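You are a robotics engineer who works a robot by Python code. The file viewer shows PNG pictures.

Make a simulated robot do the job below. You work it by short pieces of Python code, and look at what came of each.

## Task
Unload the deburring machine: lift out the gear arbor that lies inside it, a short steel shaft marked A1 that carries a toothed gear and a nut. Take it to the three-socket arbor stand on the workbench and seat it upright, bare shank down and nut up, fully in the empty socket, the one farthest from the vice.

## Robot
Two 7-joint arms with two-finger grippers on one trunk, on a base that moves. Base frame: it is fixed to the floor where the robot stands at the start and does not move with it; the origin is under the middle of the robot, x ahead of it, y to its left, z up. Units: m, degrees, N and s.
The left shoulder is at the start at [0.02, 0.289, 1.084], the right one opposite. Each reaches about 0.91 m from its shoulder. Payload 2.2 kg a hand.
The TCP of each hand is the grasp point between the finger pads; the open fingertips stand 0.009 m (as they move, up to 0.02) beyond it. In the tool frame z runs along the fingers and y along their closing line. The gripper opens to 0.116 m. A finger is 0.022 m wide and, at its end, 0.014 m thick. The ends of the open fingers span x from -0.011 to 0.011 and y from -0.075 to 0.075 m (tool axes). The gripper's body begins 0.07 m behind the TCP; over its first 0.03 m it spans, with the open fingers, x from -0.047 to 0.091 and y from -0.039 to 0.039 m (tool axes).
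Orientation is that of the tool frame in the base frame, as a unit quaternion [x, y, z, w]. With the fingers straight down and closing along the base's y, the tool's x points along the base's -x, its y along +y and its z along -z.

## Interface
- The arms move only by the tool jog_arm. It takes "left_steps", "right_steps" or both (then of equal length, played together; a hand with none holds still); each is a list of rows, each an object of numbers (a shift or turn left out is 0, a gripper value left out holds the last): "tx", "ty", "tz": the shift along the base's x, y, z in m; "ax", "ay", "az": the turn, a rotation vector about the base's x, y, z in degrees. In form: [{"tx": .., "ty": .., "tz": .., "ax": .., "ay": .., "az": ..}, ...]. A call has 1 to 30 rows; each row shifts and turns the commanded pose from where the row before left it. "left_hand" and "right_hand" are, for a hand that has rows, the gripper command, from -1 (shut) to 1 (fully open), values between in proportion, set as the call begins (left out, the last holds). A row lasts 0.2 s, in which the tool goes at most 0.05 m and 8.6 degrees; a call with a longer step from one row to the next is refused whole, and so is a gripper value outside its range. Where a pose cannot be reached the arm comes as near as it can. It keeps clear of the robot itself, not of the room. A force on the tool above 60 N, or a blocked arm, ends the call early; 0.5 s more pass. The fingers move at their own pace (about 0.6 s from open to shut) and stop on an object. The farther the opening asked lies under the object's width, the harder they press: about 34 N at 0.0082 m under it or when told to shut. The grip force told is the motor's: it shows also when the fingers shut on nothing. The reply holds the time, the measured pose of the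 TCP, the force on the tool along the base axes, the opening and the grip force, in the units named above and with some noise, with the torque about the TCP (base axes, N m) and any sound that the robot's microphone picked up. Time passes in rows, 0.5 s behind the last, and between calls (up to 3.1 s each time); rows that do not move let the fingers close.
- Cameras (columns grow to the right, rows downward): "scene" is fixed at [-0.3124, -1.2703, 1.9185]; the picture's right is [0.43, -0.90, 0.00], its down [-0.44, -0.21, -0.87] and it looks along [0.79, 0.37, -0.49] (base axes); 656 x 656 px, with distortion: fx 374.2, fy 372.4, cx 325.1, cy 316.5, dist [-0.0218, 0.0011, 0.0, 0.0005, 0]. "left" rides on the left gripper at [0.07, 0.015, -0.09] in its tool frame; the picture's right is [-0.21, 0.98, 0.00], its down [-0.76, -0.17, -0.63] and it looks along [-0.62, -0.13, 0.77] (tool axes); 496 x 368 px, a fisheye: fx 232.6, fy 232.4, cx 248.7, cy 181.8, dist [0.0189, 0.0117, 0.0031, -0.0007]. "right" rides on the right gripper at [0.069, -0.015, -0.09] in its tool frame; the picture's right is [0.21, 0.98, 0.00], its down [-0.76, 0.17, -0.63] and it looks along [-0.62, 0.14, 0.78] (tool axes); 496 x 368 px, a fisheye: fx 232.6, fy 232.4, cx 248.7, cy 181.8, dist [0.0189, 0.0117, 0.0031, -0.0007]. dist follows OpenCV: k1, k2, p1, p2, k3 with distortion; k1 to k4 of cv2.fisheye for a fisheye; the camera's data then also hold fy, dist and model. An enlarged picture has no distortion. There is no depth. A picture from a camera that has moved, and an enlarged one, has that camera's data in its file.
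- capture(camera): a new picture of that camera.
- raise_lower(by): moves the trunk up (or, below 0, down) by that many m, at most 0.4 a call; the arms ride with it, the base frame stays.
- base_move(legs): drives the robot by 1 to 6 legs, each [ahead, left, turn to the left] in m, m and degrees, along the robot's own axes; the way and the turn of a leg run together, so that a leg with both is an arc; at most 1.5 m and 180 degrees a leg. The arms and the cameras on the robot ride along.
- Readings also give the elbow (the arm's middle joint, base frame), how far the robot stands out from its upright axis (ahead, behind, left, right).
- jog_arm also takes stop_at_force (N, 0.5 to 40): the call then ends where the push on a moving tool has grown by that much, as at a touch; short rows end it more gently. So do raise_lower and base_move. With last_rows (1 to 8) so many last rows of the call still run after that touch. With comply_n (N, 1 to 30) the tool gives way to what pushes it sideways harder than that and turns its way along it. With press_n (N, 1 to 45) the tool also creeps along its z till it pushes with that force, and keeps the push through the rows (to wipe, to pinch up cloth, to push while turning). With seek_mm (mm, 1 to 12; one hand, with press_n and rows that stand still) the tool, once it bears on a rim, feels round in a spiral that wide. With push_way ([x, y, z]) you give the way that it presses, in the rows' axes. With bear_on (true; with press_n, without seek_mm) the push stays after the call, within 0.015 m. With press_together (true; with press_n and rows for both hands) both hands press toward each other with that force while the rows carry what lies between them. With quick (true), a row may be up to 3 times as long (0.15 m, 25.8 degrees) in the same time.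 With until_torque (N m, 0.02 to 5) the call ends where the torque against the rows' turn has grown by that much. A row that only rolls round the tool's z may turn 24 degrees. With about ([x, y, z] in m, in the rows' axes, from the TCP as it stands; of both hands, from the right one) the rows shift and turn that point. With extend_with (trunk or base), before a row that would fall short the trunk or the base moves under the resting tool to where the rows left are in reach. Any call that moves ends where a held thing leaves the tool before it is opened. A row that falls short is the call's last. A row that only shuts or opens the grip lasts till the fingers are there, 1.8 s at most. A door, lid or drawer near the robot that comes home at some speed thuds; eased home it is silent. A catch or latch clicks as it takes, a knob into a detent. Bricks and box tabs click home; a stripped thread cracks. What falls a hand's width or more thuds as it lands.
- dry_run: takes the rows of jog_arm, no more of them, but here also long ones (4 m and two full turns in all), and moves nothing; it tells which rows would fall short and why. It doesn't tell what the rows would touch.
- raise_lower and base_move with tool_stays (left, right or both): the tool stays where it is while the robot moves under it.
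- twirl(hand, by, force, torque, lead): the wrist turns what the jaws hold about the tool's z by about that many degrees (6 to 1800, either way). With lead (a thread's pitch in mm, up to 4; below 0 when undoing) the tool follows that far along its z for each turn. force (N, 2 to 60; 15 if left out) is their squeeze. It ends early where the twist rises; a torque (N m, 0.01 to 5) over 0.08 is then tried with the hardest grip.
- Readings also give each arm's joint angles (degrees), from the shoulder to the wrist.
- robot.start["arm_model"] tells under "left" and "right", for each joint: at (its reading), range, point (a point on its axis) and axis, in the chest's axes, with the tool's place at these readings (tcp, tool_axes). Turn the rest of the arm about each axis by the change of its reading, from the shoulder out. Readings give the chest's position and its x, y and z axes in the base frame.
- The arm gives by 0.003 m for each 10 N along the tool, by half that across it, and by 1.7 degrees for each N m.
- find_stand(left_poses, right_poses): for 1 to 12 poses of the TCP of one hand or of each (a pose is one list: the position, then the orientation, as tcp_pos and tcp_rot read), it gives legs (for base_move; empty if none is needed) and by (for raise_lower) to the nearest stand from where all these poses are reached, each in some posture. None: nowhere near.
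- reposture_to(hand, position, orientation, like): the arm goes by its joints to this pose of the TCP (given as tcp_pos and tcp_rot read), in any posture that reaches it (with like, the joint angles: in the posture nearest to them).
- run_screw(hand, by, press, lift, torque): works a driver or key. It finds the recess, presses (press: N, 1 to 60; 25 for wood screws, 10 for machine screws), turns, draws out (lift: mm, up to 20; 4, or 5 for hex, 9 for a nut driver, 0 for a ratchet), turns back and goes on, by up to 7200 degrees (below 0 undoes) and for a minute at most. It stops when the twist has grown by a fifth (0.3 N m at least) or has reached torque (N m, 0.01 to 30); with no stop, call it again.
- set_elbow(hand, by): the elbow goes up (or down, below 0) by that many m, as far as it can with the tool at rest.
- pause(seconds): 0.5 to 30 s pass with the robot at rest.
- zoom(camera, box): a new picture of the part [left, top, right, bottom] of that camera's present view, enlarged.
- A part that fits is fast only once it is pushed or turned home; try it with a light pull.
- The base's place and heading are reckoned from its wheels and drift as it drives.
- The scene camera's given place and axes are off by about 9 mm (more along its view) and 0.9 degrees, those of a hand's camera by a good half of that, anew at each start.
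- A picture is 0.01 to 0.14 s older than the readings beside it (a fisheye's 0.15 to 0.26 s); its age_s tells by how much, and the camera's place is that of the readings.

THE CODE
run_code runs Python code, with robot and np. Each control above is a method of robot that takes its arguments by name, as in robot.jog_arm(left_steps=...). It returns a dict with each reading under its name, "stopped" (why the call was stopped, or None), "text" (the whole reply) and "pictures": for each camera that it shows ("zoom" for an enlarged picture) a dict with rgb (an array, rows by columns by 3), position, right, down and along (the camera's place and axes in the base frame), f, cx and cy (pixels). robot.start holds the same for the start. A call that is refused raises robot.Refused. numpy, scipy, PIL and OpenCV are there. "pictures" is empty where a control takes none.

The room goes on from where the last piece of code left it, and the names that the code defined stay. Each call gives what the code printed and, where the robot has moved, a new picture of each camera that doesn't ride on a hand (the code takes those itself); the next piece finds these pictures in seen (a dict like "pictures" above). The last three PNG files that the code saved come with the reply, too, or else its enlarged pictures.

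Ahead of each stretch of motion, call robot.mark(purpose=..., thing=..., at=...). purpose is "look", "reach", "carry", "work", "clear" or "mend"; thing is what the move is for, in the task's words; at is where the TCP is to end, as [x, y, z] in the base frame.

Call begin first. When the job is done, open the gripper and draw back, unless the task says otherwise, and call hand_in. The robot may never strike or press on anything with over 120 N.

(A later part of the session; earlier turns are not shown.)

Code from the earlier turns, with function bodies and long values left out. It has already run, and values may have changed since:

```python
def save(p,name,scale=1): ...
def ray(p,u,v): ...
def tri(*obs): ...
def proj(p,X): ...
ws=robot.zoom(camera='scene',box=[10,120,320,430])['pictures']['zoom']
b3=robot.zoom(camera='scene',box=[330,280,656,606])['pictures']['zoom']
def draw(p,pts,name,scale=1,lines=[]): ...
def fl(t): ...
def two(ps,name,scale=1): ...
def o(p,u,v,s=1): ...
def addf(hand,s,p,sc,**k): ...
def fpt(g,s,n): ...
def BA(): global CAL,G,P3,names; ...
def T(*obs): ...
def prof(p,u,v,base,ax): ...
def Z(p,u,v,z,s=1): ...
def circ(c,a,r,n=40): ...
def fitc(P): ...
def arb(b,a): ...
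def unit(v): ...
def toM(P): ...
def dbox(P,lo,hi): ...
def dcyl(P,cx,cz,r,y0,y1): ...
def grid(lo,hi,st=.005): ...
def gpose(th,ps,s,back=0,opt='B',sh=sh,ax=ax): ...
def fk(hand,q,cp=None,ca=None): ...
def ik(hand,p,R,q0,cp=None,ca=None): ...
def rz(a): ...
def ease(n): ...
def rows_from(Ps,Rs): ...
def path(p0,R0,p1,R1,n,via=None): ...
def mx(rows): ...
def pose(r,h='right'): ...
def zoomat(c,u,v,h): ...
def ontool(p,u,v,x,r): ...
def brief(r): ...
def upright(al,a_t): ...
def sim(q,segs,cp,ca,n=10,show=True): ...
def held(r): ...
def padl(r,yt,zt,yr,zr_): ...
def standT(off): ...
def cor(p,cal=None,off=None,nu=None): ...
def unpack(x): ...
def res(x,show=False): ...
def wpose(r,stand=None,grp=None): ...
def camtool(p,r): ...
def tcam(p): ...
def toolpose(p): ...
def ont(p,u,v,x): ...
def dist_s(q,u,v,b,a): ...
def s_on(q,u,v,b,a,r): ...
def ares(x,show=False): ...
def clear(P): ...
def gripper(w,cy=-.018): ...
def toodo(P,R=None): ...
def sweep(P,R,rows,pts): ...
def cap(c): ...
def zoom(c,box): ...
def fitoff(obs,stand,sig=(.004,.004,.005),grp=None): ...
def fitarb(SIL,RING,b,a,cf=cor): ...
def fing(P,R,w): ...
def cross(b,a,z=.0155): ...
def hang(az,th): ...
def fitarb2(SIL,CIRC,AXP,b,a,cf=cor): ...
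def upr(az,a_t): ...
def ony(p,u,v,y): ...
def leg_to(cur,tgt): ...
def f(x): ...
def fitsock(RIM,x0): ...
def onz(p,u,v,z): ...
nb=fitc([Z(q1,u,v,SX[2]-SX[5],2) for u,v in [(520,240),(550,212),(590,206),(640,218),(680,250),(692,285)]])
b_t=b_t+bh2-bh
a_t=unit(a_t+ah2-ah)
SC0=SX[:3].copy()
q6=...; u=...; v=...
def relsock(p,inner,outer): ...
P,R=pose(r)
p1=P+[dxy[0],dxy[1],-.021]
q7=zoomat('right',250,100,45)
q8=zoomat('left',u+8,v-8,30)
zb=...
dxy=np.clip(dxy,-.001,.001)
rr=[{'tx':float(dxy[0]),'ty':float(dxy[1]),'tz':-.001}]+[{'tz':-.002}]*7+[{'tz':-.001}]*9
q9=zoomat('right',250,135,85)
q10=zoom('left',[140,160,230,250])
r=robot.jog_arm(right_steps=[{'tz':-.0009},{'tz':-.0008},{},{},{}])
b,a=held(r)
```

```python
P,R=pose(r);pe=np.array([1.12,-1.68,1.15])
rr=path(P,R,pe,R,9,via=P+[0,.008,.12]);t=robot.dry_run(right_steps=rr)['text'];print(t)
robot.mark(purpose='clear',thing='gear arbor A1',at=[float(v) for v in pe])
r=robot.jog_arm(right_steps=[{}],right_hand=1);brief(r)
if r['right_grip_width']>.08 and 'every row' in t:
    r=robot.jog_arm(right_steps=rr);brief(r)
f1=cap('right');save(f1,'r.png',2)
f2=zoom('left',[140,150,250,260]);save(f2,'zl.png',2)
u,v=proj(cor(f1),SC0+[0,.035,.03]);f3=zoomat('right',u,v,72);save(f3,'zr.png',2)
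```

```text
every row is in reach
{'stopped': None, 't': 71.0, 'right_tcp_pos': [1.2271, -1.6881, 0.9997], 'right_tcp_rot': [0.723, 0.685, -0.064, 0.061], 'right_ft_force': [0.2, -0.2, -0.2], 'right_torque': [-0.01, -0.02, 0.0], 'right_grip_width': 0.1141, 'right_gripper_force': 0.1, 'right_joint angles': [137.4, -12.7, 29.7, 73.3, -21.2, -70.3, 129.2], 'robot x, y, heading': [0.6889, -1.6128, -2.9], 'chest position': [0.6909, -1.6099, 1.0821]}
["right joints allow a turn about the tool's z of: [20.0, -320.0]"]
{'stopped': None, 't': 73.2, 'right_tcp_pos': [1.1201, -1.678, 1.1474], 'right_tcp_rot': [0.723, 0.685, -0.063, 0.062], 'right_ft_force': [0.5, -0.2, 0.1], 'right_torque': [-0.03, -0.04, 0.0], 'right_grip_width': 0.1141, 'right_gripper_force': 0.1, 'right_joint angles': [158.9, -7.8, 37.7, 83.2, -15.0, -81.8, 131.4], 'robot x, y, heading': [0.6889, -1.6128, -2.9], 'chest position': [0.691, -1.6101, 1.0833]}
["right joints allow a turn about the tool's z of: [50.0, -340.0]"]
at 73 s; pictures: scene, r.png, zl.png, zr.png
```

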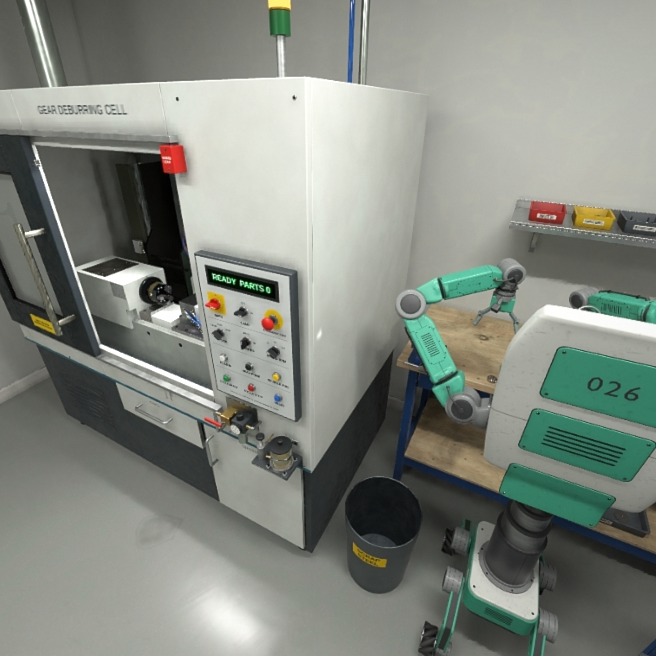

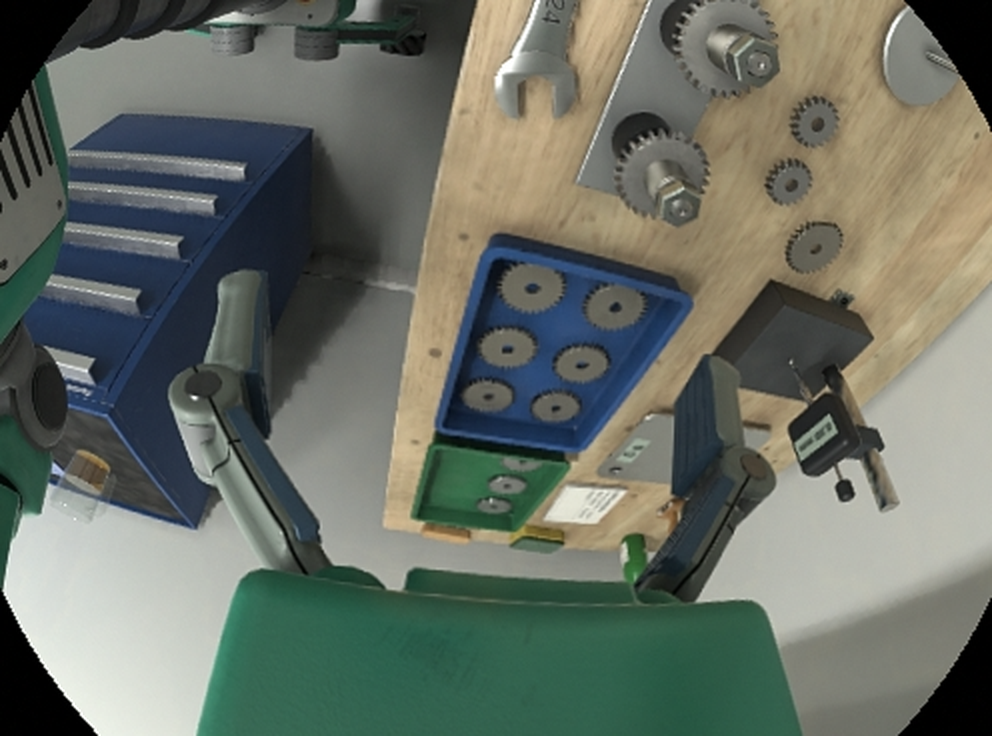

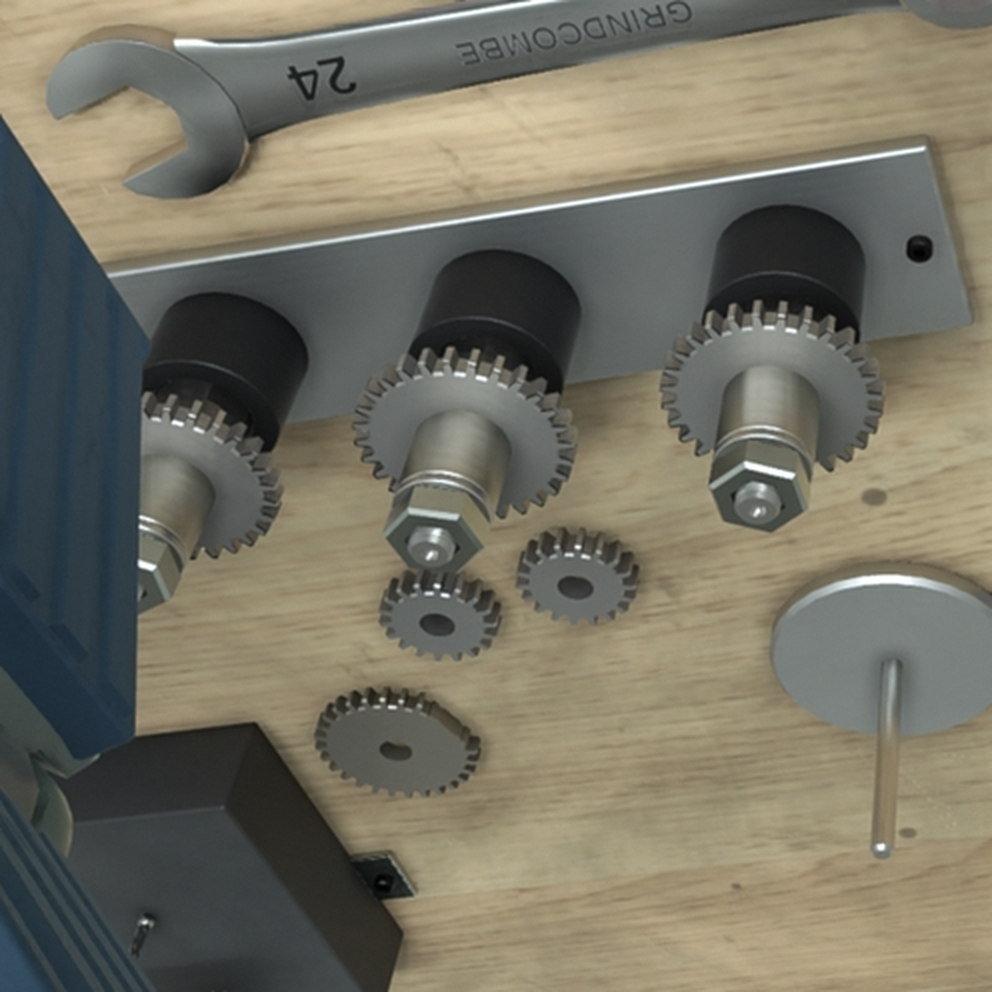

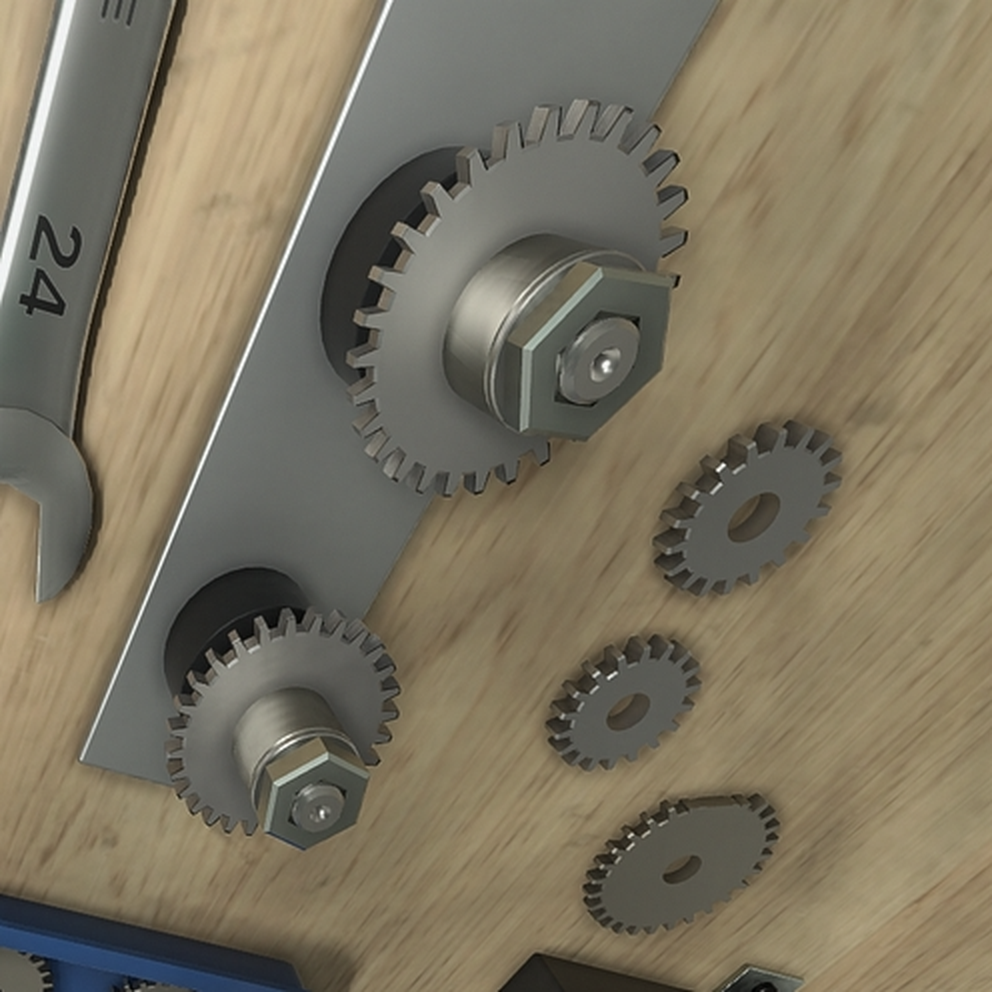

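```python
for n,uv,c in (('A1',(320,812),SC0[:2]),('neighbour',(603,364),nb[0])):
    O,d=ray(cor(f3),*o(f3,*uv,2)[1:]);tt=np.linalg.lstsq(np.c_[d,[0,0,-1]],np.r_[c,0]-O,rcond=None)[0];print(n,'tip z',tt[1].round(4),'tip off socket centre',Z(f3,*uv,1.0095,2)[:2]-c)
print(T(o(f3,603,364,2),o(f2,429,551,2)))
two([ws,zoom('scene',[10,120,320,430])],'zs.png');two([b3,zoom('scene',[330,280,656,606])],'zl.png')
```

```text
A1 tip z 1.0049 tip off socket centre [-0.0045 -0.0002]
neighbour tip z 1.0021 tip off socket centre [-0.0042 -0.0001]
(array([ 1.2329, -1.5981,  1.0072]), [0.0018, 0.0018])
at 73 s; pictures: zs.png, zl.png
```

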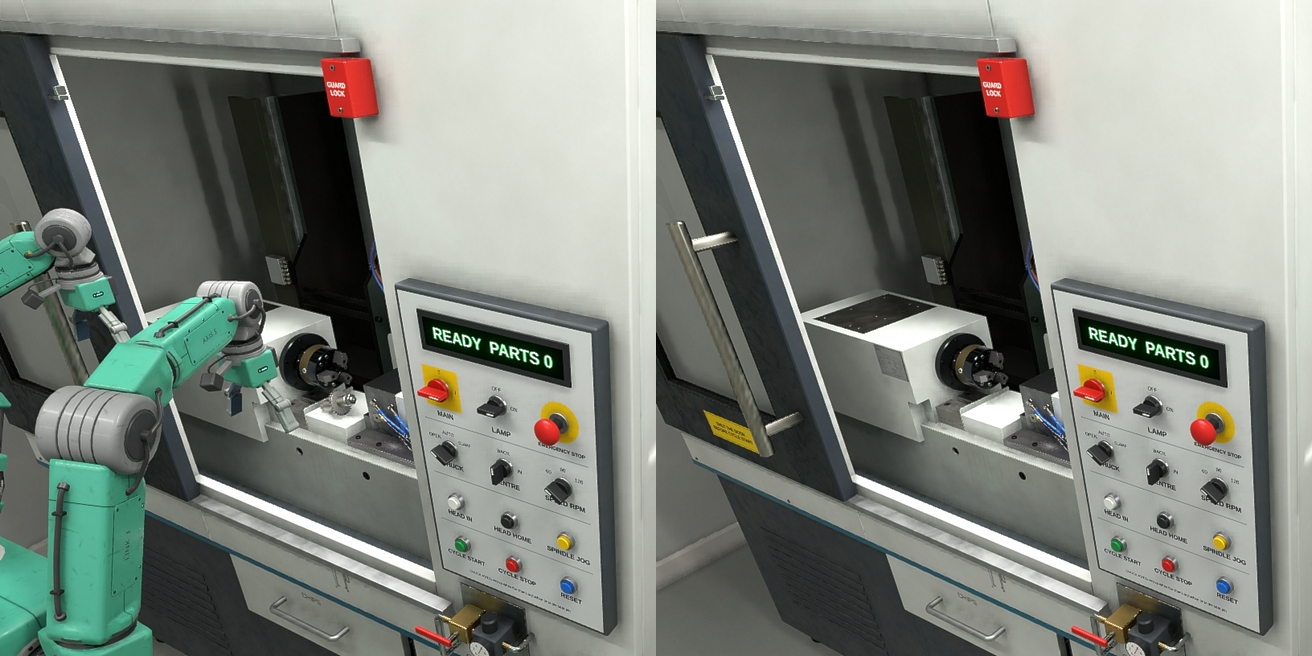

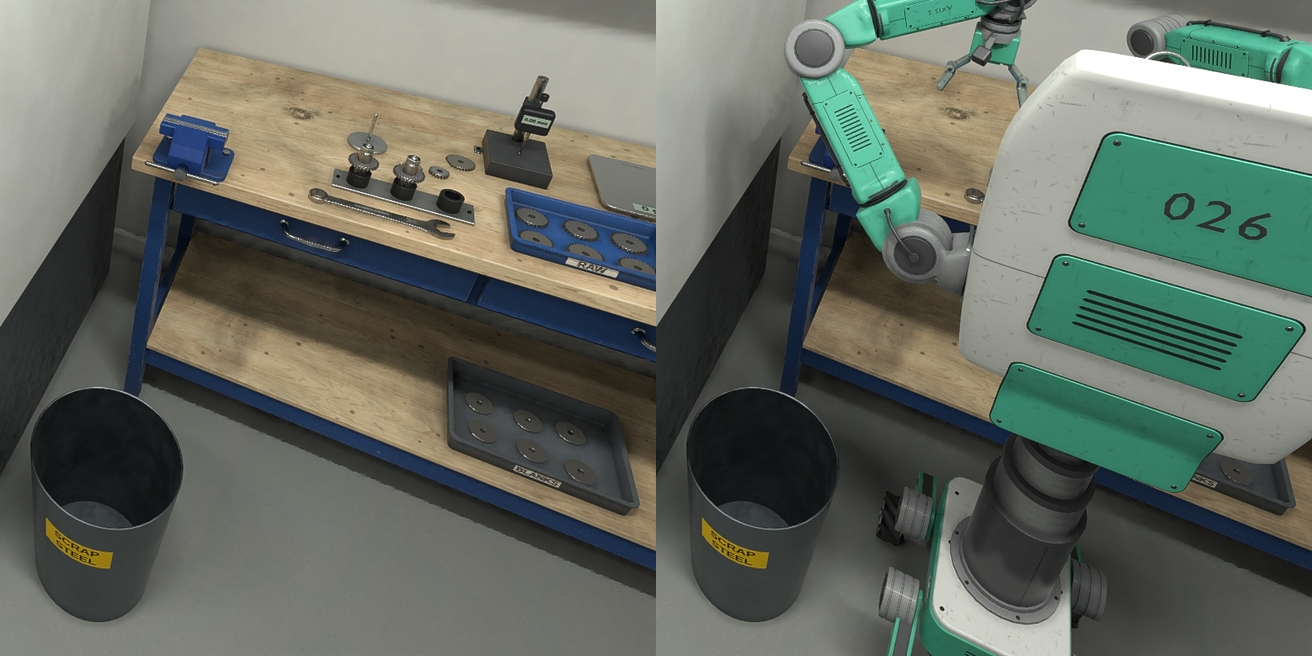

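Request:
hand_in()

```text
Handed in.
```

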